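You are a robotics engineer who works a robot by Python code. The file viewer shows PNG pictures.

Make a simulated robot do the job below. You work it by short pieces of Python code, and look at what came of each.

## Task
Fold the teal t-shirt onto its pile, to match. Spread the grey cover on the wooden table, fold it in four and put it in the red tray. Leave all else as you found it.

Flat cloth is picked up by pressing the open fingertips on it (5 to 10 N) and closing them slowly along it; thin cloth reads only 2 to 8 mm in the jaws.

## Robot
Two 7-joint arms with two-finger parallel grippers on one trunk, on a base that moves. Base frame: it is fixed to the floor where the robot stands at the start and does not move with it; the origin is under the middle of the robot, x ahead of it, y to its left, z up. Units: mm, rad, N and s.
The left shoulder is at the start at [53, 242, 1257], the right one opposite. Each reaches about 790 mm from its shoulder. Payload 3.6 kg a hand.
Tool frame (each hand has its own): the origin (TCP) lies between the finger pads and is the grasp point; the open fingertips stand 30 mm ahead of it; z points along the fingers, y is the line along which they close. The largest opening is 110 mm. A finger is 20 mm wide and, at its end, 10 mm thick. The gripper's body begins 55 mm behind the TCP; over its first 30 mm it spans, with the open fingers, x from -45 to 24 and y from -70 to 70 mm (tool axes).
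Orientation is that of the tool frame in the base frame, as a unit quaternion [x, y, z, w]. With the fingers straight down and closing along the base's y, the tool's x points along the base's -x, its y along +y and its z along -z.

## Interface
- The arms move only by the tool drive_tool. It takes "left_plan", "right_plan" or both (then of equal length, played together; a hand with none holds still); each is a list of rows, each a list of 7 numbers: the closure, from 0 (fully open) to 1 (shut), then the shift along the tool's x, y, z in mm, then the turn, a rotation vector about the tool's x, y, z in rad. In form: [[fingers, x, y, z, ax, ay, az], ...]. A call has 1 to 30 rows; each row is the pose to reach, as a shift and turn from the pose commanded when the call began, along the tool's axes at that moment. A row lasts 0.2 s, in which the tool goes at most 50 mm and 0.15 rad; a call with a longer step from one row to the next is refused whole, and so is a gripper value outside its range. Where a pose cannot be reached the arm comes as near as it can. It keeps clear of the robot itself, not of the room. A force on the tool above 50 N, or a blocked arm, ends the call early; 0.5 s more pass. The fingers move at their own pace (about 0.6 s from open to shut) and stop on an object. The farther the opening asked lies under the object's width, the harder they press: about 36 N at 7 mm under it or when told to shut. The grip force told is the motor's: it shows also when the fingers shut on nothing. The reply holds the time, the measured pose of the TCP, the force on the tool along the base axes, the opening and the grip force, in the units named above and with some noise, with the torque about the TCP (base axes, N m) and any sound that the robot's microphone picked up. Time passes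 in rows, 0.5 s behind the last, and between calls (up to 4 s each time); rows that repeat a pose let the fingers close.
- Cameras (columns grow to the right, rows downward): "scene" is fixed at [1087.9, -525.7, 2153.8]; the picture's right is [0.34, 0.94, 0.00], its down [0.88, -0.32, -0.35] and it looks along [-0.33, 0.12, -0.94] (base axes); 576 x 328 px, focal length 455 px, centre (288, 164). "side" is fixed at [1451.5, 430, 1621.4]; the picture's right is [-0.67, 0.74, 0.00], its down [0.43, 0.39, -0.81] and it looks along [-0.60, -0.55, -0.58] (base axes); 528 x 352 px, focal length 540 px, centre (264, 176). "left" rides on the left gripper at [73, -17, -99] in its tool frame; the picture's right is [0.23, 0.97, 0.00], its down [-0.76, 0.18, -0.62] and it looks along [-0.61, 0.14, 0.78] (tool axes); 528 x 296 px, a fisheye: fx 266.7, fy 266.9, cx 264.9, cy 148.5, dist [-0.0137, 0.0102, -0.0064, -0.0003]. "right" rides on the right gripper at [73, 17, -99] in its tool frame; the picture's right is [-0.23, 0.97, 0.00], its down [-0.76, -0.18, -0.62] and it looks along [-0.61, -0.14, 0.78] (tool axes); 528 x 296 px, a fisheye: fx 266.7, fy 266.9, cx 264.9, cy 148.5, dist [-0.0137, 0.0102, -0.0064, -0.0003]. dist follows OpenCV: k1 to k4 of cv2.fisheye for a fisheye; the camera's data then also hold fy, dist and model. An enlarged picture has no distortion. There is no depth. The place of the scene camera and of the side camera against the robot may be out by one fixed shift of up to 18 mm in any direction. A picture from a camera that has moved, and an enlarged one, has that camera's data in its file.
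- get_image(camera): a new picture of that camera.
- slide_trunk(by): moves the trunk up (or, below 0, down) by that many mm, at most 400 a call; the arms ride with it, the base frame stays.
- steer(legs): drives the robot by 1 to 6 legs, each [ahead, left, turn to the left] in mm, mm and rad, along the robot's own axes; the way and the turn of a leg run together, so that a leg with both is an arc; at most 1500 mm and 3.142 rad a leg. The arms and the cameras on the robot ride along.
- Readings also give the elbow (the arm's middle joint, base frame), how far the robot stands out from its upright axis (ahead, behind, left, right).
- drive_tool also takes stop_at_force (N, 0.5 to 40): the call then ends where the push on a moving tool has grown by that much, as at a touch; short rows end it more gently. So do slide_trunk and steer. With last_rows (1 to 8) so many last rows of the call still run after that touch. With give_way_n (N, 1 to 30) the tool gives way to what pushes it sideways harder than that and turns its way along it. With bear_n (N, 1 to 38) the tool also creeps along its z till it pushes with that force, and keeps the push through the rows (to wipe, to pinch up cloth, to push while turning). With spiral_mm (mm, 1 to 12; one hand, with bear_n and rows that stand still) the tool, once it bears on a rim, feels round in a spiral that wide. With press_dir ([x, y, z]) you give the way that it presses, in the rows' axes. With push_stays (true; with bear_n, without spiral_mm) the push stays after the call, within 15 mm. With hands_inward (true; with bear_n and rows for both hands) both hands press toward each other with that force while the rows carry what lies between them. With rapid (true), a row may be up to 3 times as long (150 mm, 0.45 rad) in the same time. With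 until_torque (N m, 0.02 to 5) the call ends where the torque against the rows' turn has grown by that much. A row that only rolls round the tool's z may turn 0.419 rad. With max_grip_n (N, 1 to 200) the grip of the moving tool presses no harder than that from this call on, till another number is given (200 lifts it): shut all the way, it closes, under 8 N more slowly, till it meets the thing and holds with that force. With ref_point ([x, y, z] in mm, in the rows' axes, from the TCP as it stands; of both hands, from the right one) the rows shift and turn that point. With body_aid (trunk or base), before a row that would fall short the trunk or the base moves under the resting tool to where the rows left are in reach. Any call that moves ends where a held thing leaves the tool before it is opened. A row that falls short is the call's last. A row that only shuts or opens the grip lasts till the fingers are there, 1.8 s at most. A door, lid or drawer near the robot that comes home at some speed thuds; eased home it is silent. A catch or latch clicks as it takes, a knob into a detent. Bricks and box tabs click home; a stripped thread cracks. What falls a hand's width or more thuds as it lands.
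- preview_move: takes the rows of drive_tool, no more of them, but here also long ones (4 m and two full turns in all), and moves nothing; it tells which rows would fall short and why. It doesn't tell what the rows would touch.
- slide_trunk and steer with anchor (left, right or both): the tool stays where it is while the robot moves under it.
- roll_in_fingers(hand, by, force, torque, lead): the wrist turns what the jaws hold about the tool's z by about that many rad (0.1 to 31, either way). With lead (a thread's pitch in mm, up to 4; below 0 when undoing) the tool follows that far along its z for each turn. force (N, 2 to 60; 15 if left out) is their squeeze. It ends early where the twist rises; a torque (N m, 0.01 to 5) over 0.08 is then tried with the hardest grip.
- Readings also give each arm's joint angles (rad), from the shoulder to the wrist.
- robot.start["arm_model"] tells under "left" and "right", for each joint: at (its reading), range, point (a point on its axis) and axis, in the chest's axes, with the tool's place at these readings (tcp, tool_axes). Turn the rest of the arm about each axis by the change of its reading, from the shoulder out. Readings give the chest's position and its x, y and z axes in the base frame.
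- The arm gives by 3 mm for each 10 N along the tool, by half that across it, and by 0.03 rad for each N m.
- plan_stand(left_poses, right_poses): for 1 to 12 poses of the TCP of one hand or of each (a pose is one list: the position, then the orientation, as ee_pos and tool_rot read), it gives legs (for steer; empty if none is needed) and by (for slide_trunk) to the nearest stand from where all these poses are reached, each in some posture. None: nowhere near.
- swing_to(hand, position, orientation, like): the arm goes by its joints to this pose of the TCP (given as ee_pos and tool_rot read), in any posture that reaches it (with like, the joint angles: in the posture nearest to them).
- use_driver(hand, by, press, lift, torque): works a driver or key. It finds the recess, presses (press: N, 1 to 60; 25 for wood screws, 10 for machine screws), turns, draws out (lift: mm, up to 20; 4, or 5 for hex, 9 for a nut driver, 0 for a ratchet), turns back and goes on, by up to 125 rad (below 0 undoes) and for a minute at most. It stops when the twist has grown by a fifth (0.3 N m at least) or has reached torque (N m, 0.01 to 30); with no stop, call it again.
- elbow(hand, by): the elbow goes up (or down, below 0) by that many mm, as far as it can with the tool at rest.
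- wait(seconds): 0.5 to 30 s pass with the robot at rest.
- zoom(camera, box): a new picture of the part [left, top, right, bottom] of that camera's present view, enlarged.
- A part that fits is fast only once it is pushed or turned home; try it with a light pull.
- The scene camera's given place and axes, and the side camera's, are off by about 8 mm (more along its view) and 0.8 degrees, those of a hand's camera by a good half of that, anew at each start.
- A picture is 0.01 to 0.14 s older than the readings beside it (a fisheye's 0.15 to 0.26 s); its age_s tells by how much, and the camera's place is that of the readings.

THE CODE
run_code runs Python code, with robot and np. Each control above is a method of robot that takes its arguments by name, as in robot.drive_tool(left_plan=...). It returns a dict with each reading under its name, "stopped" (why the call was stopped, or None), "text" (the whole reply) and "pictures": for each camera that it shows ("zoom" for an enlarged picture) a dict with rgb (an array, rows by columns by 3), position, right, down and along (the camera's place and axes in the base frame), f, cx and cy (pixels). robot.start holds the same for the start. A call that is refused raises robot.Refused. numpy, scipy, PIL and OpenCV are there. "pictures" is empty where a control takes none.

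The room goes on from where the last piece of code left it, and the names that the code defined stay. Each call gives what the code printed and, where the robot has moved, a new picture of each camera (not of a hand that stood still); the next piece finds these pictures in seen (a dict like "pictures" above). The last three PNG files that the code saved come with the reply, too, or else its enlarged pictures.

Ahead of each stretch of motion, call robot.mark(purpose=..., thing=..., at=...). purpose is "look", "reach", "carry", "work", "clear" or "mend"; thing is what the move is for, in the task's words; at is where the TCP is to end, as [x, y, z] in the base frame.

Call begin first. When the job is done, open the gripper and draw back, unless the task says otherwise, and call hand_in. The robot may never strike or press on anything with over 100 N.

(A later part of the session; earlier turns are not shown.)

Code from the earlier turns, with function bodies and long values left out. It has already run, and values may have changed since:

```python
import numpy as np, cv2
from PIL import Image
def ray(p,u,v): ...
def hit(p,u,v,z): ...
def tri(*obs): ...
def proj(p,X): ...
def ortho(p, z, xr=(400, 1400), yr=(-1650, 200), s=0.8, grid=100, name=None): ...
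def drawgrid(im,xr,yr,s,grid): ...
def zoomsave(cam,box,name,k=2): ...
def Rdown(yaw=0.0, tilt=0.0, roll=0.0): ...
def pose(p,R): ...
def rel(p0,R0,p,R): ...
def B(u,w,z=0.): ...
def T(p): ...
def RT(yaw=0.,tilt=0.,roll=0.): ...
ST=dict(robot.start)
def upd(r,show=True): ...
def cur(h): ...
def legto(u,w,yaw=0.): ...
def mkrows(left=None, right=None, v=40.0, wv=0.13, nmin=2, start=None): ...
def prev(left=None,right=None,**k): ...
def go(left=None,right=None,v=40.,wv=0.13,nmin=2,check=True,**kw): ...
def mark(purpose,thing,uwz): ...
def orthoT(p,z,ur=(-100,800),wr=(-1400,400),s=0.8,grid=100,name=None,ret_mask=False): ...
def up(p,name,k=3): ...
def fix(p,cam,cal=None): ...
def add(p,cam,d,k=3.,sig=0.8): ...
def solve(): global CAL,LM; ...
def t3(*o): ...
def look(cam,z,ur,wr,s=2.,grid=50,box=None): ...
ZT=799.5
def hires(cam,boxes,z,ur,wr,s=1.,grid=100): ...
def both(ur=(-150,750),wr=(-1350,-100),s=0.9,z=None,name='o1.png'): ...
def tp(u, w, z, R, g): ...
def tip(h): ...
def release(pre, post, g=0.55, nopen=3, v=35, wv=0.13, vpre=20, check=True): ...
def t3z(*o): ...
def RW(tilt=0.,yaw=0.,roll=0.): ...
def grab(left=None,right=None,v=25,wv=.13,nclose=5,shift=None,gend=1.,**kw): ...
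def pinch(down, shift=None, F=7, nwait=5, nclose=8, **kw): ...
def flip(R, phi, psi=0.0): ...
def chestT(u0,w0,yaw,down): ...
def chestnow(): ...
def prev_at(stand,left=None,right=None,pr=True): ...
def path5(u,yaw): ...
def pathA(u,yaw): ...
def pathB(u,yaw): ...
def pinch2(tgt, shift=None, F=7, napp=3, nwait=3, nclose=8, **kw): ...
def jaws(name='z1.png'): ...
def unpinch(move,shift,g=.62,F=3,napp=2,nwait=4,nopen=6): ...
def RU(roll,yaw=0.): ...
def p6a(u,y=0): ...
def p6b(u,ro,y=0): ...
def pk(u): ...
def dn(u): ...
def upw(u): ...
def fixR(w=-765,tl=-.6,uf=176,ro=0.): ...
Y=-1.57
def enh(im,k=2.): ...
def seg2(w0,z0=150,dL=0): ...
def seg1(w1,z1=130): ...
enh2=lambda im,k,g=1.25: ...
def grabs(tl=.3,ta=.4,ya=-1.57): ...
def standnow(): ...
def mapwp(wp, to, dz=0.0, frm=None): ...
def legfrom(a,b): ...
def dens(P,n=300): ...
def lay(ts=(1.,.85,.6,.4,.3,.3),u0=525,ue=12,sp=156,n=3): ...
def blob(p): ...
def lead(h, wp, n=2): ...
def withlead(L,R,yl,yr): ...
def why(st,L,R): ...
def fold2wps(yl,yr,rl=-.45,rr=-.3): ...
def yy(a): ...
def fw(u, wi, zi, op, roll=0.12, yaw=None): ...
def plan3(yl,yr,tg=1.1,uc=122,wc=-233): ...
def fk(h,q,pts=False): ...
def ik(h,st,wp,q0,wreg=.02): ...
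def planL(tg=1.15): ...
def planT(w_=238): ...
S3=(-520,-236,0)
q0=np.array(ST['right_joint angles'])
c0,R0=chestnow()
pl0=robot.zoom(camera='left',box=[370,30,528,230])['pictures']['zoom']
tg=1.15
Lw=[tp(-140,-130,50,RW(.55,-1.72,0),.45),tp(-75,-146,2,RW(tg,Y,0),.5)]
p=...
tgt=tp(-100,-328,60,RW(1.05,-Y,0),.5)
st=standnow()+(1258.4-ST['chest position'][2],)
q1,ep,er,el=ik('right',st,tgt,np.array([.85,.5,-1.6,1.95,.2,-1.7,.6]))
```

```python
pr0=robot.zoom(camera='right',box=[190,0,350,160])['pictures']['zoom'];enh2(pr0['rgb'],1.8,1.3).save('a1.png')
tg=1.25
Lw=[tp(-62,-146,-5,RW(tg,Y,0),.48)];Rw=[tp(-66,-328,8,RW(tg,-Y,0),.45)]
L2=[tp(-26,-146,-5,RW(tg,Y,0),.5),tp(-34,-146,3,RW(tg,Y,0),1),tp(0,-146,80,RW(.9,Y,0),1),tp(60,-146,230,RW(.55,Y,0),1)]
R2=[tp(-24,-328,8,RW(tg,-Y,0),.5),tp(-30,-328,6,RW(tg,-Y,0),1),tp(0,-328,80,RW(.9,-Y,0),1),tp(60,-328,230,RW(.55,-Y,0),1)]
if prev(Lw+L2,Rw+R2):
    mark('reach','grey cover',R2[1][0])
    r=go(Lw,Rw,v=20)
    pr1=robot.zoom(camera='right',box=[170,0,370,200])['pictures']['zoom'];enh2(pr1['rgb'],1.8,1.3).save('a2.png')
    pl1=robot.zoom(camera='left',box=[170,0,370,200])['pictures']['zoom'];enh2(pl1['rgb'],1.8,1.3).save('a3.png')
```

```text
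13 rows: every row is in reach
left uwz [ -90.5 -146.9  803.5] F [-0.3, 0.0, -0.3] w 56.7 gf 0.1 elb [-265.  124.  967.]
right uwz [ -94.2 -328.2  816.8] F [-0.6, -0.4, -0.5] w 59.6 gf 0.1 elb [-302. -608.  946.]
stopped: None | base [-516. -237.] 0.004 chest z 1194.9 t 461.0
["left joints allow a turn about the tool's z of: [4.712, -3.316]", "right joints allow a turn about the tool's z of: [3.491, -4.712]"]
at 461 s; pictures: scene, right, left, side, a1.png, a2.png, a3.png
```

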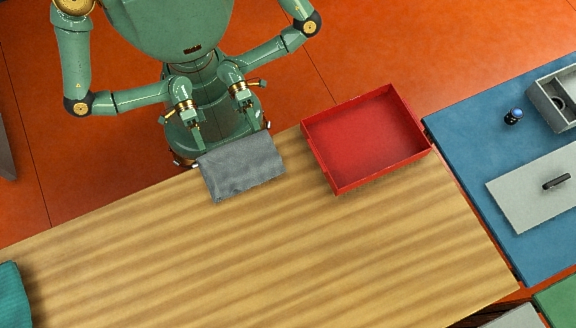

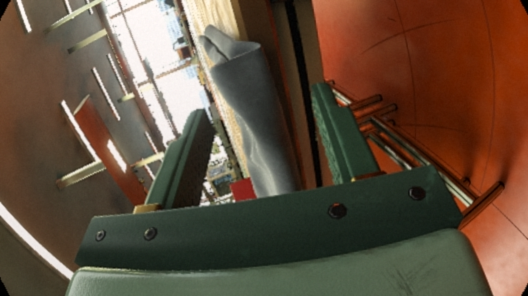

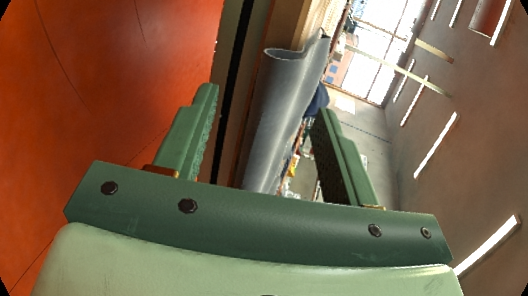

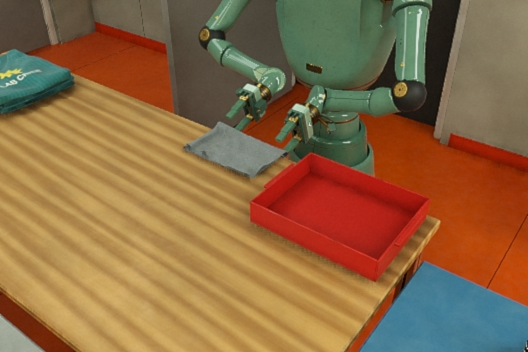

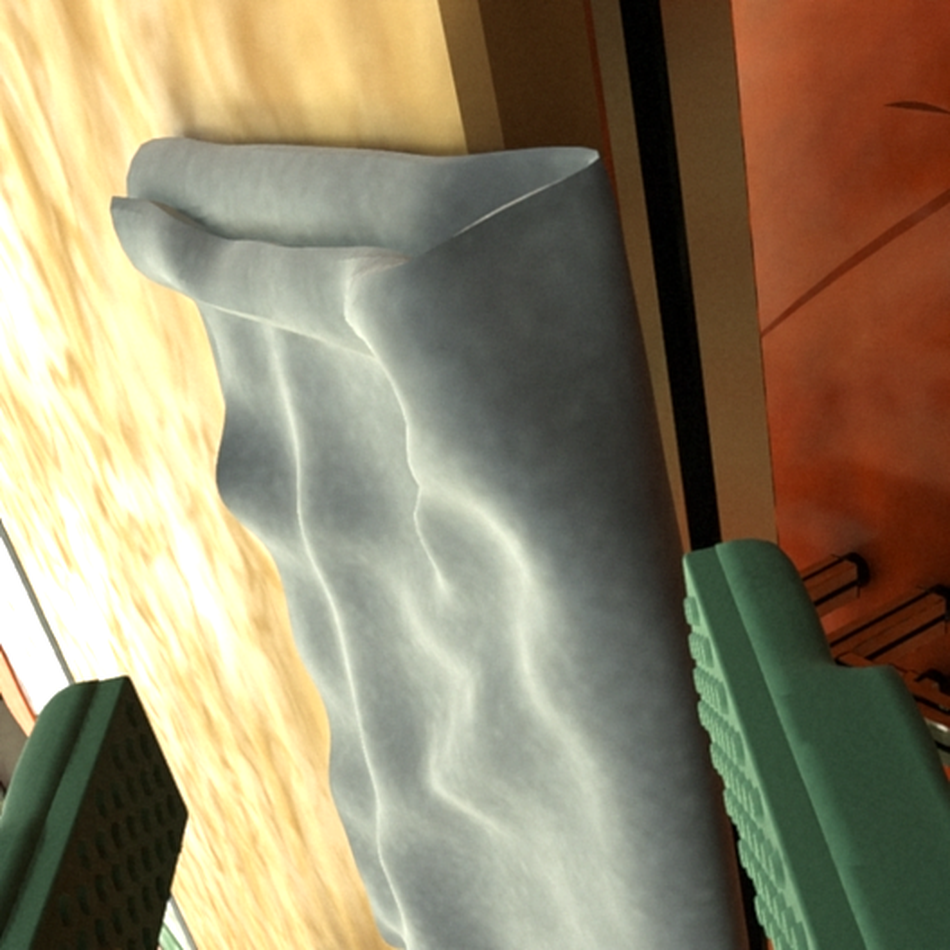

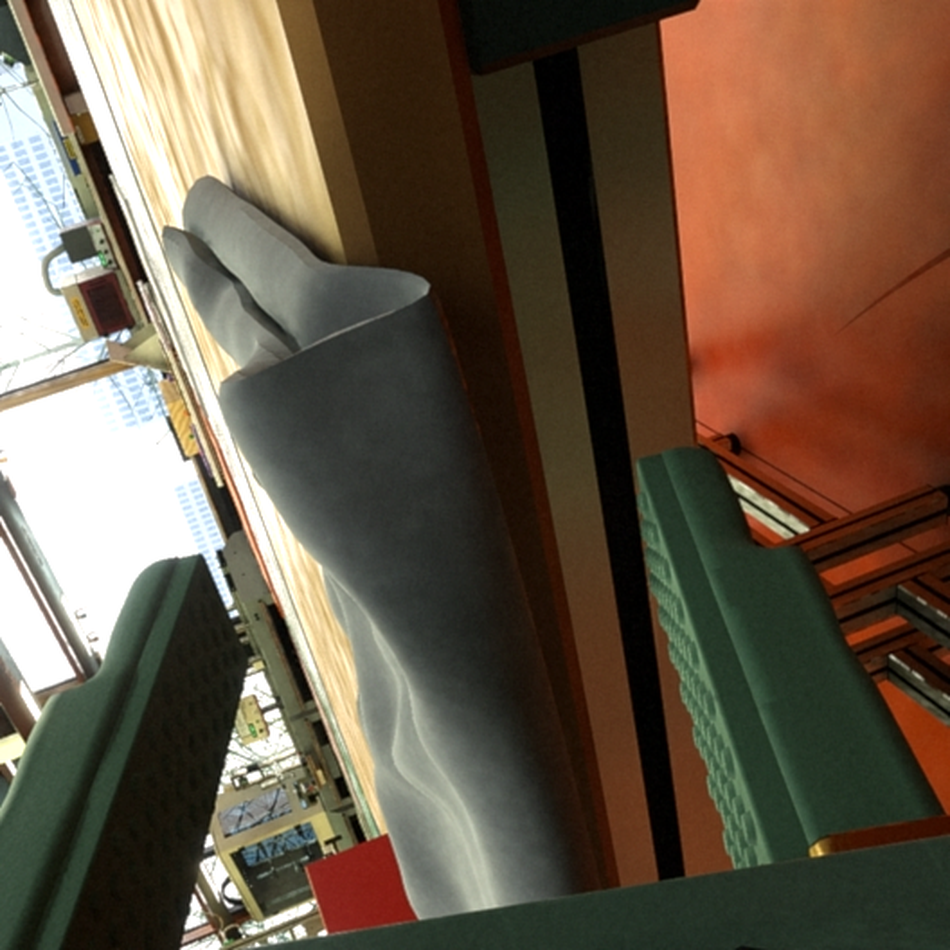

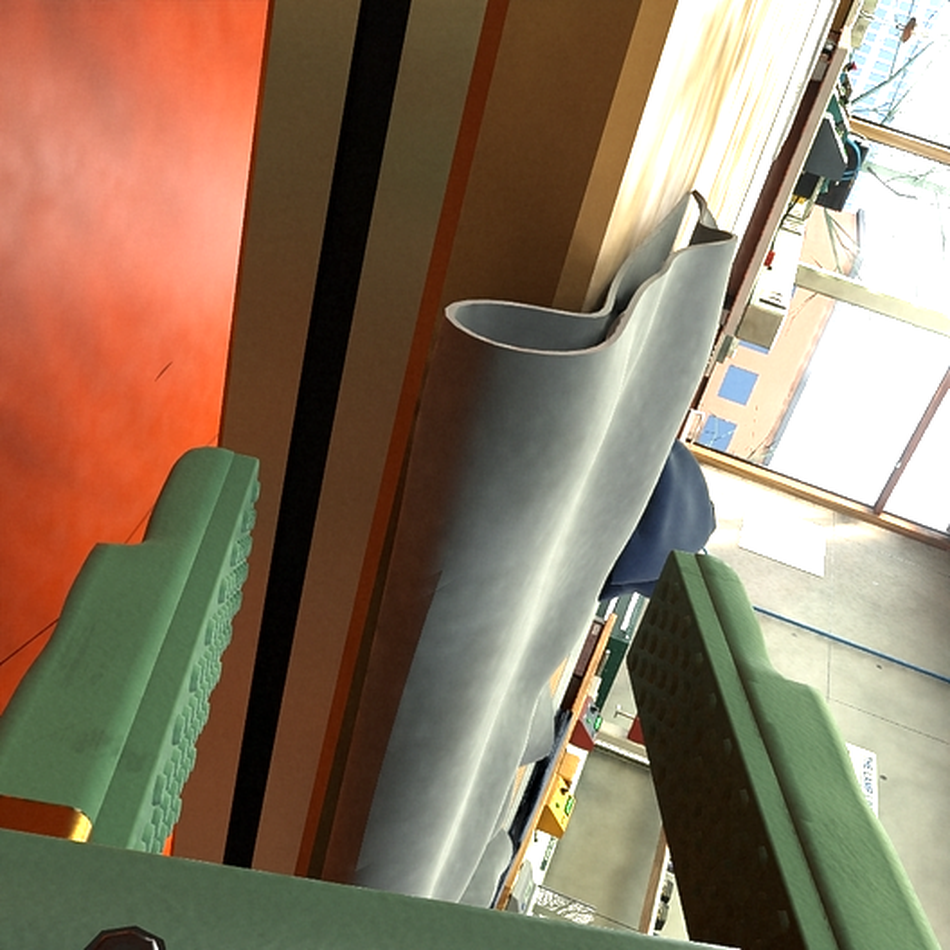

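```python
def rayT(p,cam,x,y,k):
    q=fix(p,cam);d=np.array(q['along'])+np.array(q['right'])*(x/k-q['cx'])/q['f']+np.array(q['down'])*(y/k-q['cy'])/q['f']
    o=T(q['position']);d=T(np.array(q['position'])+d)-o;o=o-[0,0,ZT];return o,d
def uz(*obs):
    A=[];b=[]
    for o_ in obs:
        o,d=rayT(*o_);n=np.array([d[2],-d[0]]);n/=np.linalg.norm(n);A.append(n);b.append(n@o[[0,2]])
    s=np.linalg.lstsq(np.array(A),np.array(b),rcond=None)[0];return s.round(1),(np.array(A)@s-b).round(1)
print('L upper',uz((pl0,'left',301,293,1.8),(pl0,'left',415,0,1.8),(pl1,'left',586,308,1.8),(pl1,'left',677,0,1.8)))
print('L lower',uz((pl0,'left',279,287,1.8),(pl0,'left',387,0,1.8),(pl1,'left',553,303,1.8),(pl1,'left',637,0,1.8)))
print('R upper',uz((pr0,'right',467,153,1.8),(pr0,'right',438,0,1.8),(pr1,'right',342,262,1.8),(pr1,'right',277,0,1.8)))
print('R lower',uz((pr0,'right',502,148,1.8),(pr0,'right',480,0,1.8),(pr1,'right',380,266,1.8),(pr1,'right',314,0,1.8)))
print('L spine',t3z((pl0,'left',174,292,1.8),(pl1,'left',446,311,1.8)))
print('R spine',t3z((pr0,'right',598,154,1.8),(pr1,'right',429,288,1.8)))
print('R top',t3z((pr0,'right',360,282,1.8),(pr1,'right',224,380,1.8)))
print('R underside',uz((pr0,'right',660,450,1.8),(pr1,'right',500,550,1.8)))
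print('L underside',uz((pl0,'left',150,380,1.8),(pl1,'left',395,520,1.8)))
for nm,pp,cam,x,y in(('L low tip',pl1,'left',258,460),('L up tip',pl1,'left',672,552),('R low tip',pr1,'right',638,460),('R up tip',pr1,'right',200,556)):
    o,d=rayT(pp,cam,x,y,1.8);wq=tip(cam)[1]+(10 if cam=='left' else -10);print(nm,(o+d*(wq-o[1])/d[1]).round(1))
print(tip('left'),tip('right'))
```

```text
L upper (array([-28.7,  -3.3]), array([ 0.8, -0.8,  0.3, -0.3]))
L lower (array([-32.4,  -7.6]), array([ 0.6, -0.6,  0.3, -0.3]))
R upper (array([-25.1,  -0.9]), array([ 0.2, -0.2,  0.6, -0.6]))
R lower (array([-27.9,  -5.5]), array([ 0.4, -0.4,  0.2, -0.2]))
L spine (array([ -57., -118.,  -16.]), [2.6, 2.6])
R spine (array([ -51., -362.,   -6.]), [0.1, 0.1])
R top (array([ -29., -353.,   23.]), [0.0, 0.0])
R underside (array([-55.2,  -6.4]), array([0., 0.]))
L underside (array([-56., -17.]), array([-0.,  0.]))
L low tip [ -71.5 -137.   -32.8]
L up tip [ -53.9 -137.    21.9]
R low tip [ -73.1 -338.4  -22.8]
R up tip [ -53.6 -338.4   35.9]
[ -62.  -147.    -5.4] [ -65.8 -328.4    7.7]
at 461 s; pictures: none, as the robot has not moved
```

```python
tg=1.42
Lw=[tp(-33,-149,-3,RW(tg,Y,0),.48)];Rw=[tp(-31,-328,7,RW(tg,-Y,0),.45)]
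L2=[tp(-36,-149,3,RW(tg,Y,0),1),tp(-25,-149,40,RW(1.2,Y,0),1),tp(60,-149,230,RW(.55,Y,0),1)]
R2=[tp(-34,-328,5,RW(tg,-Y,0),1),tp(-25,-328,40,RW(1.2,-Y,0),1),tp(60,-328,230,RW(.55,-Y,0),1)]
if prev(Lw+L2,Rw+R2):
    r=grab(Lw,Rw,v=9,wv=.06,nclose=7,shift={'left':(-3,0,6),'right':(-3,0,-2)})
    print(tip('left'),tip('right'))
    pr1=robot.zoom(camera='right',box=[170,0,370,200])['pictures']['zoom'];enh2(pr1['rgb'],1.8,1.3).save('a2.png')
    pl1=robot.zoom(camera='left',box=[170,0,370,200])['pictures']['zoom'];enh2(pl1['rgb'],1.8,1.3).save('a3.png')
    pe=robot.zoom(camera='side',box=[170,95,310,190])['pictures']['zoom'];enh2(pe['rgb'],2.2,1.5).save('a1.png')
```

```text
12 rows: every row is in reach
left uwz [ -65.7 -148.9  806.7] F [-0.2, -0.3, 0.1] w 4.6 gf 34.3 elb [-258.  110.  965.]
right uwz [ -64.4 -328.3  809.2] F [-0.2, 0.1, 0.2] w 3.8 gf 36.1 elb [-289. -595.  946.]
stopped: None | base [-516. -237.] 0.004 chest z 1194.3 t 470.4
["left joints allow a turn about the tool's z of: [4.712, -2.967]", "right joints allow a turn about the tool's z of: [2.967, -4.712]"]
[ -36.  -148.9    2.7] [ -34.7 -328.2    5.2]
at 470 s; pictures: scene, right, left, side, a2.png, a3.png, a1.png
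```

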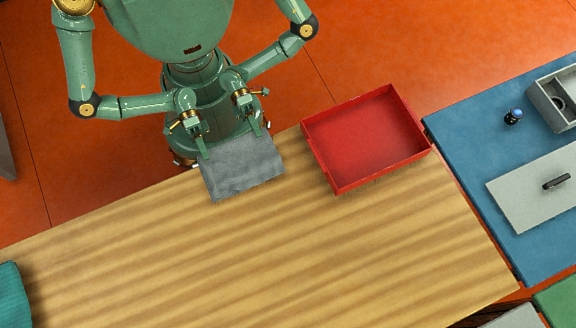

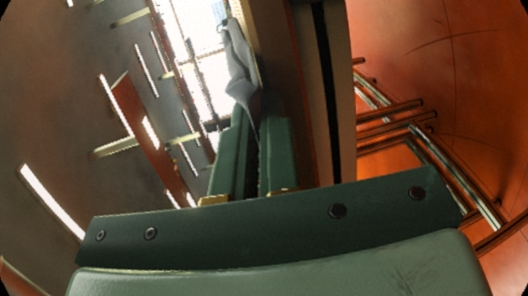

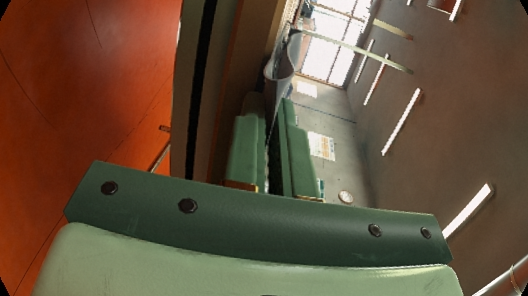

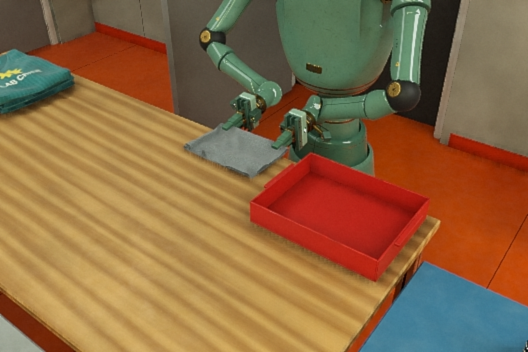

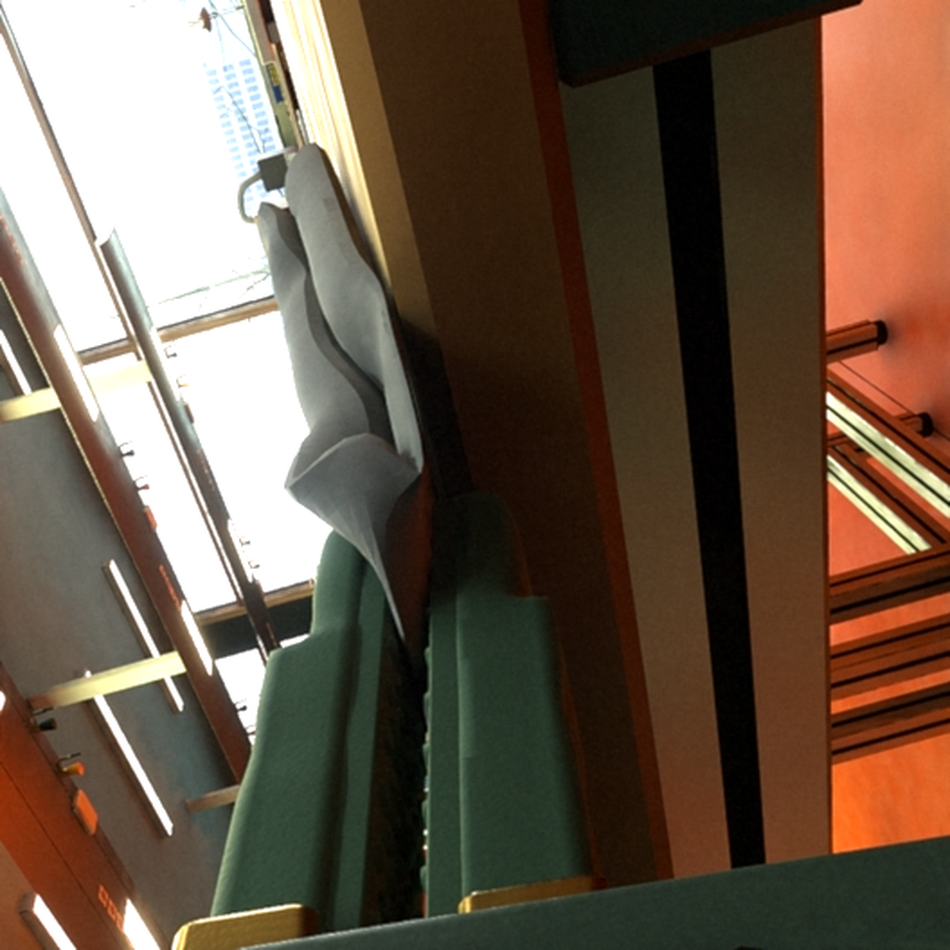

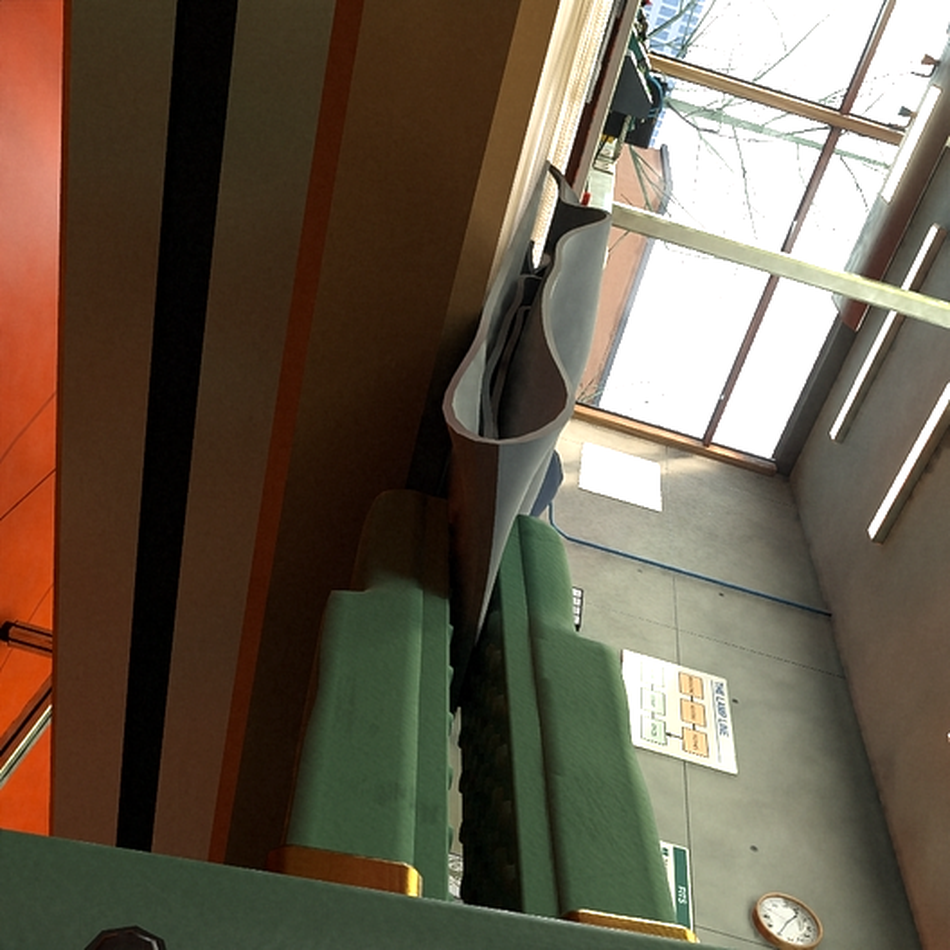

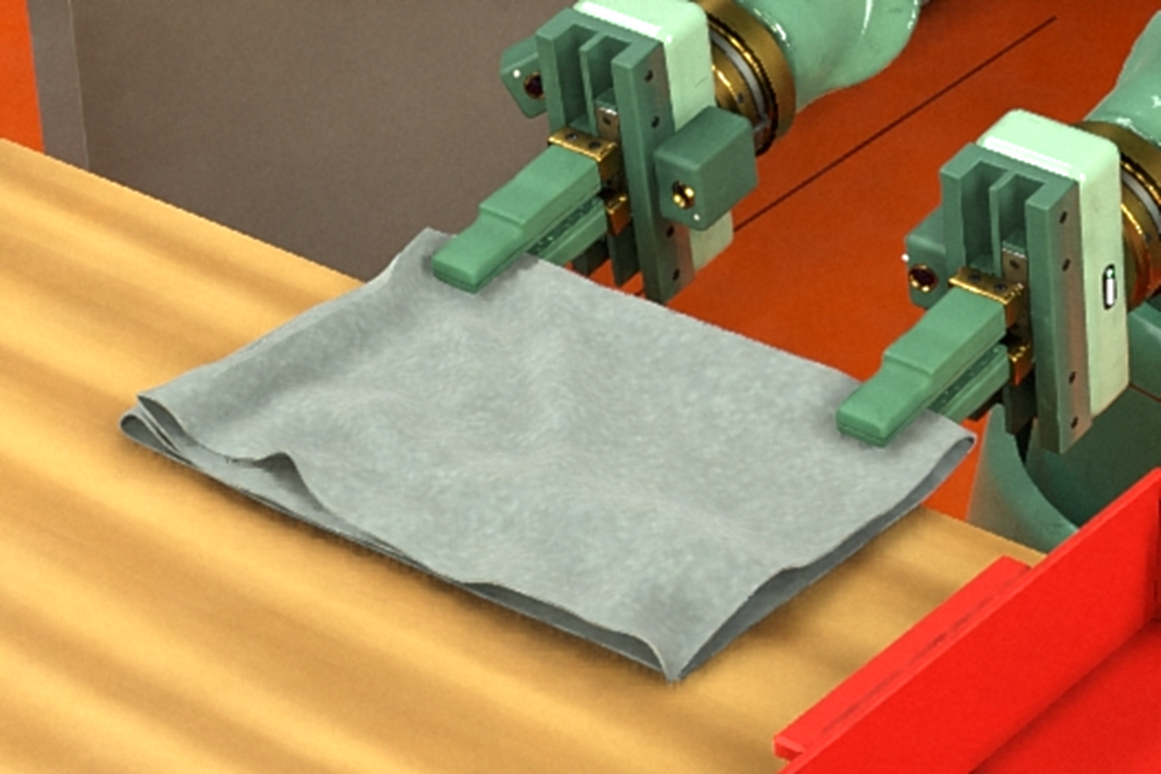

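```python
L2=[tp(-33,-149,30,RW(1.25,Y,0),1),tp(5,-149,110,RW(.85,Y,0),1),tp(60,-149,175,RW(.58,Y,0),1),tp(110,-149,232,RW(.45,Y,0),1)]
R2=[tp(-32,-328,31,RW(1.25,-Y,0),1),tp(5,-328,110,RW(.85,-Y,0),1),tp(60,-328,175,RW(.58,-Y,0),1),tp(110,-328,232,RW(.45,-Y,0),1)]
if prev(L2,R2,v=22,wv=.09):
    mark('carry','grey cover',tp(55,60,12,RW(.55,-Y,0),1)[0])
    r=go(L2,R2,v=22,wv=.09)
    print(tip('left'),tip('right'))
    pr1=robot.zoom(camera='right',box=[170,0,370,200])['pictures']['zoom'];pl1=robot.zoom(camera='left',box=[170,0,370,200])['pictures']['zoom']
    enh2(np.hstack([pr1['rgb'],pl1['rgb']]),1.5,1.4).save('a2.png')
    pe=robot.zoom(camera='side',box=[130,60,290,190])['pictures']['zoom'];enh2(pe['rgb'],2.4,1.5).save('a1.png')
```

```text
16 rows: every row is in reach
left uwz [  96.5 -149.6 1059.2] F [0.1, -0.3, -0.6] w 4.6 gf 33.5 elb [-146.   79. 1151.]
right uwz [  96.6 -327.8 1059.7] F [-0.3, -0.3, -0.7] w 3.8 gf 35.9 elb [-149. -535. 1109.]
stopped: None | base [-516. -237.] 0.004 chest z 1195.0 t 474.1
["left joints allow a turn about the tool's z of: [2.967, -2.967]", "right joints allow a turn about the tool's z of: [3.491, -2.967]"]
[ 109.8 -149.5  232.8] [ 109.7 -327.7  233.2]
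at 475 s; pictures: scene, right, left, side, a2.png, a1.png
```

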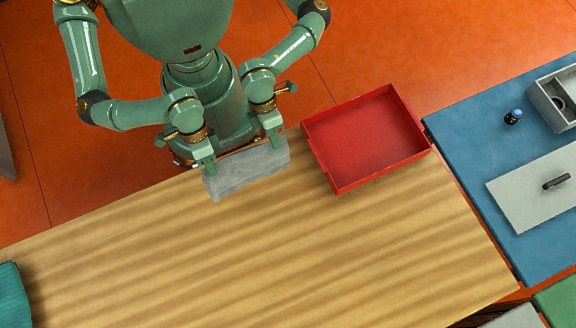

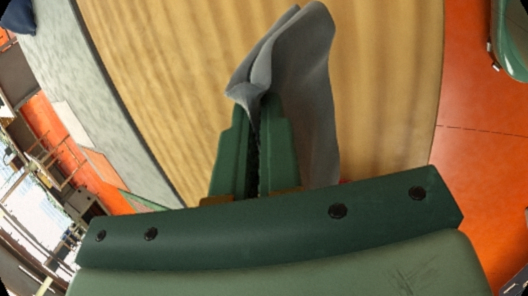

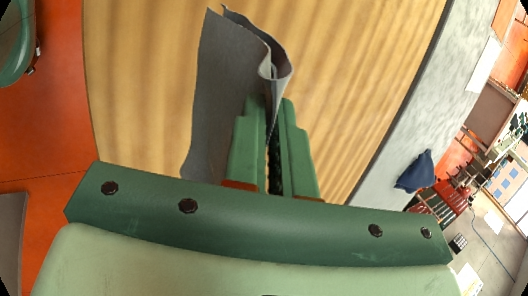

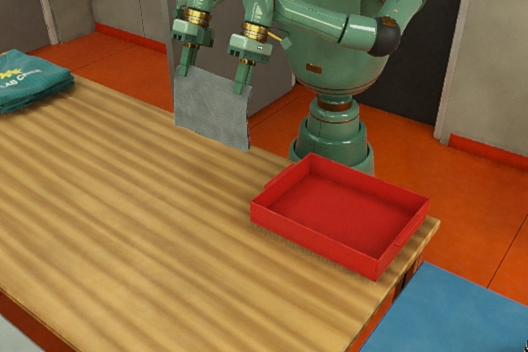

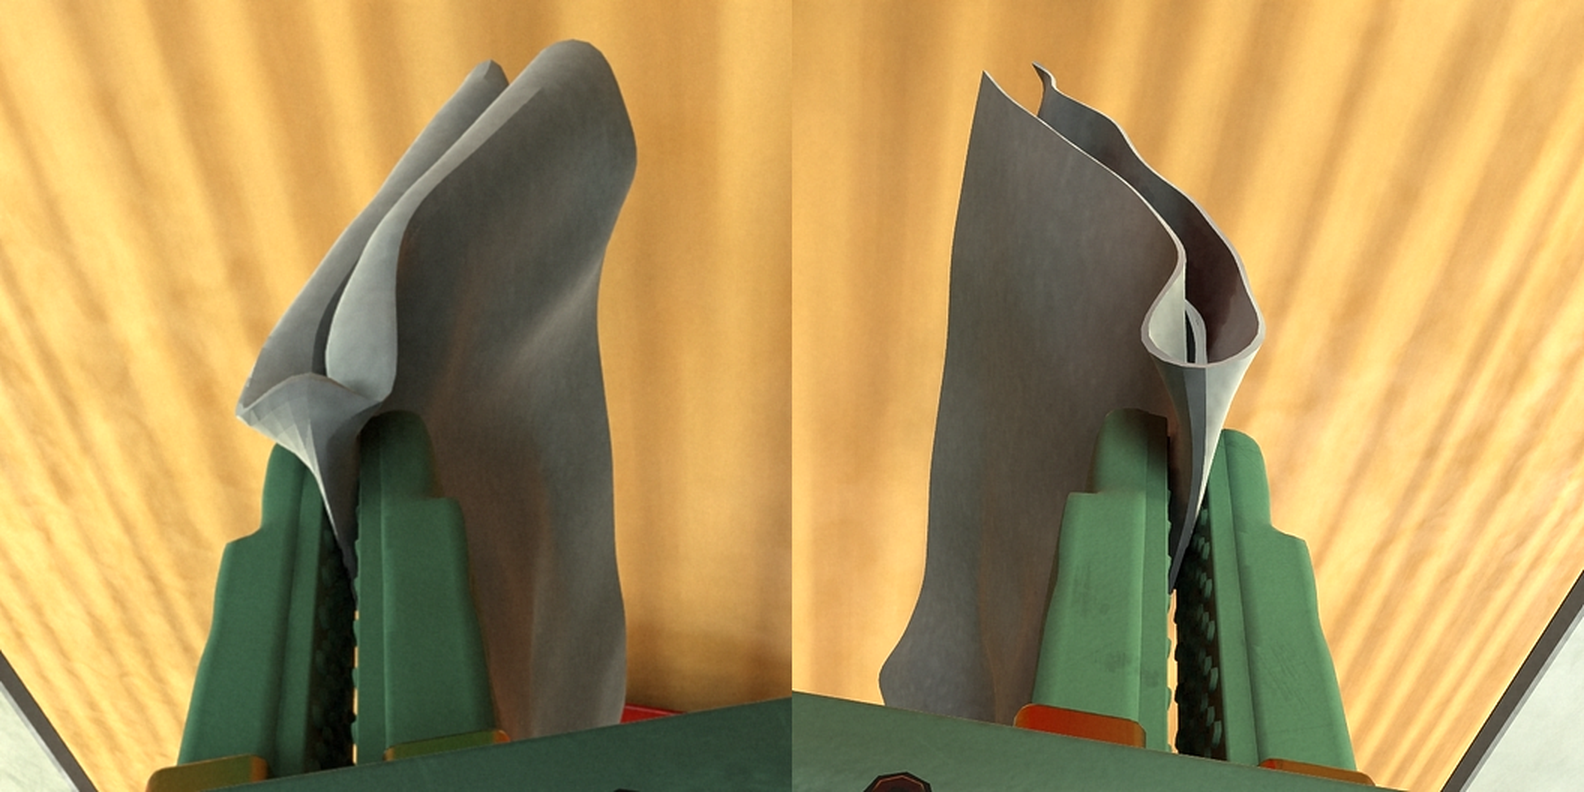

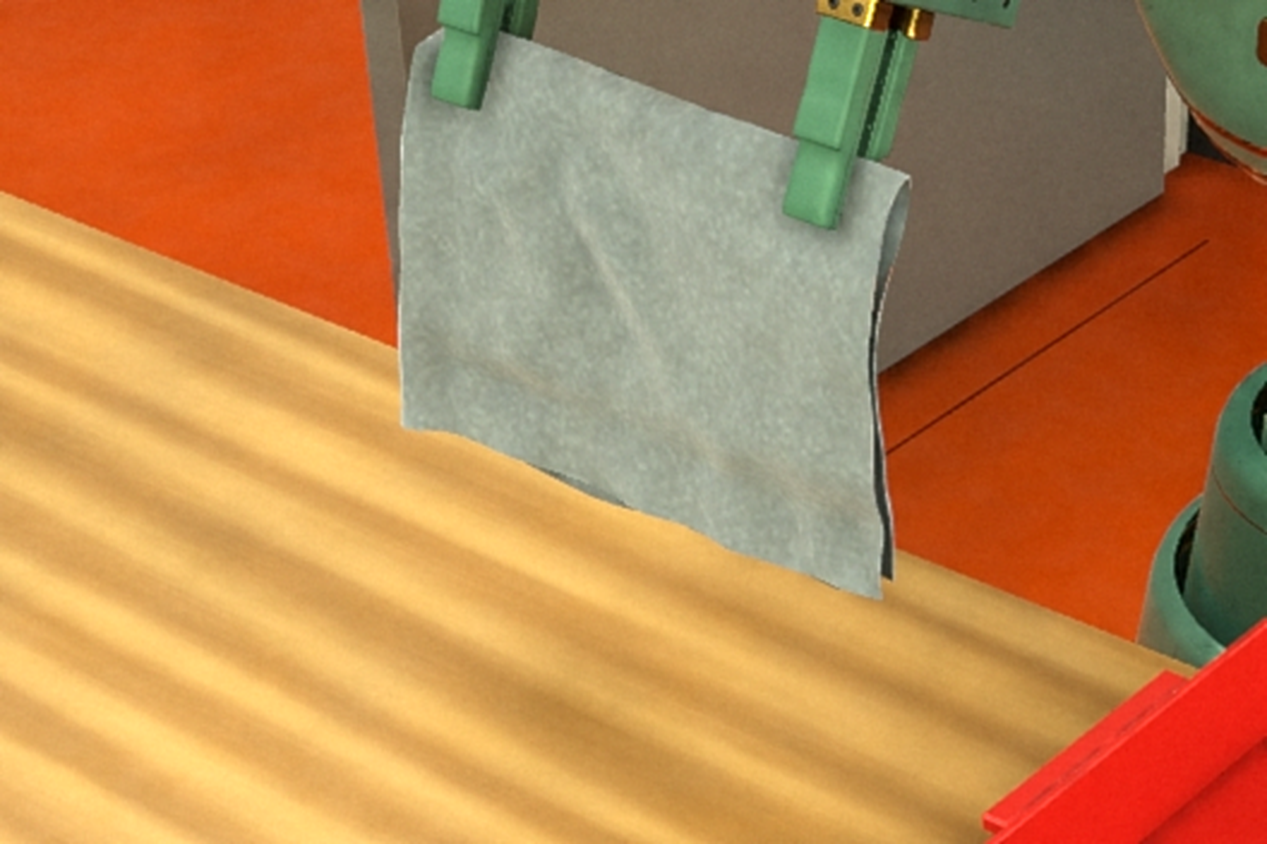

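```python
print('L bottom-half corner',t3z((pl1,'left',987-792,72,1.5),(pe,'side',892,578,2.4)))
print('L top-half corner',t3z((pl1,'left',1035-792,65,1.5),(pe,'side',881,598,2.4)))
print('R top-half corner',t3z((pr1,'right',490,62,1.5),(pe,'side',402,428,2.4)))
a,pa=look('scene',ZT+55,(-50,280),(-50,350),2.4,20,[290,70,440,200])
b,pb=look('side',ZT+55,(-50,280),(-50,350),2.4,20,[240,140,440,290])
Image.fromarray(np.hstack([a,b])).save('a1.png')
def planT(w_,yw):
    return [tp(190,w_,232,RW(.45,yw,0),1),tp(215,w_,160,RW(.45,yw,0),1),tp(150,w_,115,RW(.5,yw,0),1),tp(55,w_,14,RW(.75,yw,0),1),tp(20,w_,50,RW(.7,yw,0),.8),tp(-30,w_,150,RW(.6,yw,0),.5)]
for u0 in(-420,-440,-470):
    print('tray',u0,why((u0,150,0,65),planT(239,Y),planT(61,-Y)))
```

```text
L bottom-half corner (array([ 116., -118.,   95.]), [1.8, 1.8])
L top-half corner (array([ 128., -114.,   94.]), [2.4, 2.4])
R top-half corner (array([ 134., -361.,   84.]), [0.8, 0.8])
tray -420 OK
tray -440 OK
tray -470 OK
at 475 s; pictures: scene, side, a1.png
```

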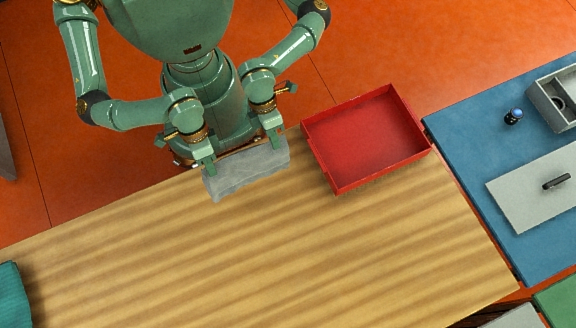

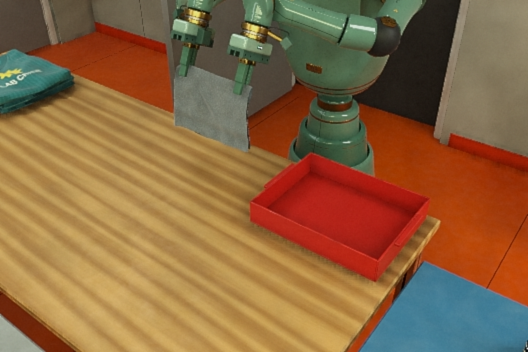

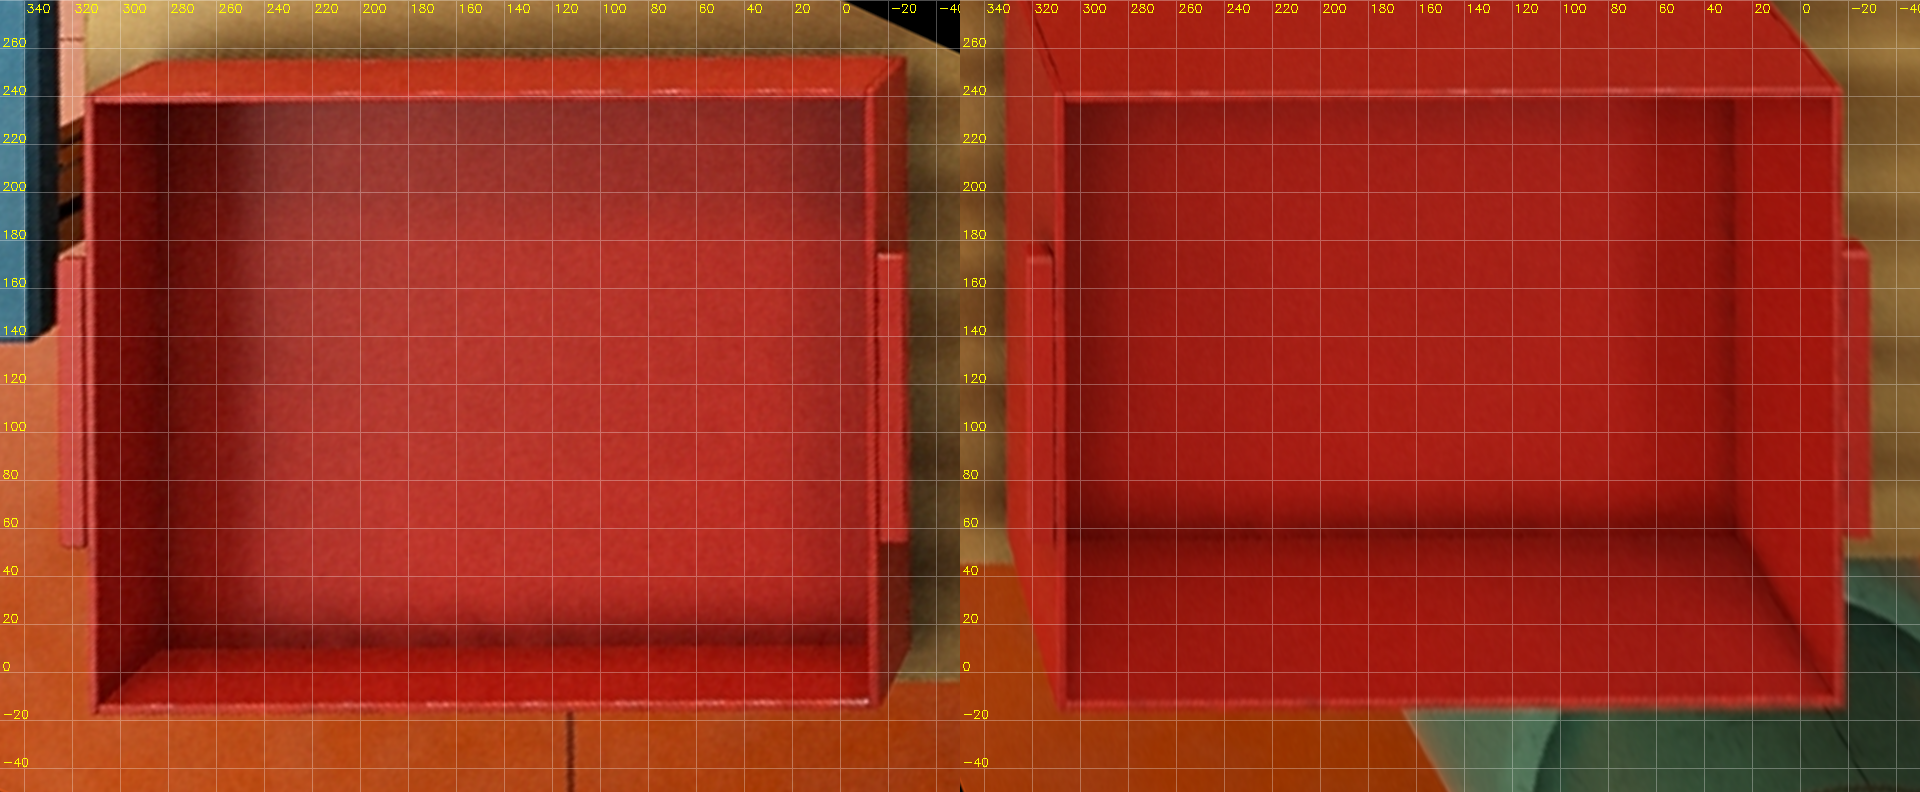

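```python
mark('carry','grey cover',tp(56,59,16,RW(.6,-Y,0),1)[0])
r=upd(robot.steer(legs=[legto(-435,149,0)]))
print(tip('left'),tip('right'))
wl,wr_=237.,58.8
def both2(pts): return [tp(u,wl,z+dl,RW(t,Y,0),g) for u,z,dl,t,g in pts],[tp(u,wr_,z,RW(t,-Y,0),g) for u,z,dl,t,g in pts]
Pa=[(204,200,-2,.45,1),(205,160,-5,.45,1),(178,145,-5,.46,1),(152,125,-3,.48,1)]
Pb=[(120,93,-1,.51,1),(88,60,0,.55,1),(66,32,0,.58,1),(56,16,0,.6,1)]
if not r['stopped'] and prev(*both2(Pa+Pb),v=18):
    r=go(*both2(Pa),v=15)
    pr1=robot.zoom(camera='right',box=[140,0,400,200])['pictures']['zoom'];pl1=robot.zoom(camera='left',box=[130,0,390,200])['pictures']['zoom']
    enh2(np.hstack([pr1['rgb'],pl1['rgb']]),1.5,1.4).save('a2.png')
    pe=robot.zoom(camera='side',box=[240,130,440,290])['pictures']['zoom'];enh2(pe['rgb'],2.4,1.4).save('a1.png')
    pf=robot.zoom(camera='scene',box=[290,70,440,200])['pictures']['zoom'];enh2(pf['rgb'],2.4,1.4).save('a3.png')
```

```text
left uwz [ 177.7  232.3 1059.3] F [0.1, -0.5, -0.3] w 4.6 gf 33.5 elb [ -62.  463. 1152.]
right uwz [ 176.5   54.1 1058.8] F [-0.2, -0.5, -0.5] w 3.8 gf 36.2 elb [ -70. -151. 1109.]
stopped: None | base [-434.  152.] -0.004 chest z 1195.1 t 477.8
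[190.7 232.3 232.8] [189.6  54.  232.3]
18 rows: every row is in reach
left uwz [138.2 238.7 948.5] F [-0.4, -0.1, -0.1] w 4.6 gf 33.2 elb [ -88.  490. 1083.]
right uwz [138.5  59.7 951.6] F [-0.1, -0.2, -0.7] w 3.8 gf 36.0 elb [-105. -172. 1040.]
stopped: None | base [-434.  152.] -0.004 chest z 1195.1 t 480.8
["left joints allow a turn about the tool's z of: [3.142, -3.491]", "right joints allow a turn about the tool's z of: [3.491, -3.142]"]
at 481 s; pictures: scene, right, left, side, a2.png, a1.png, a3.png
```

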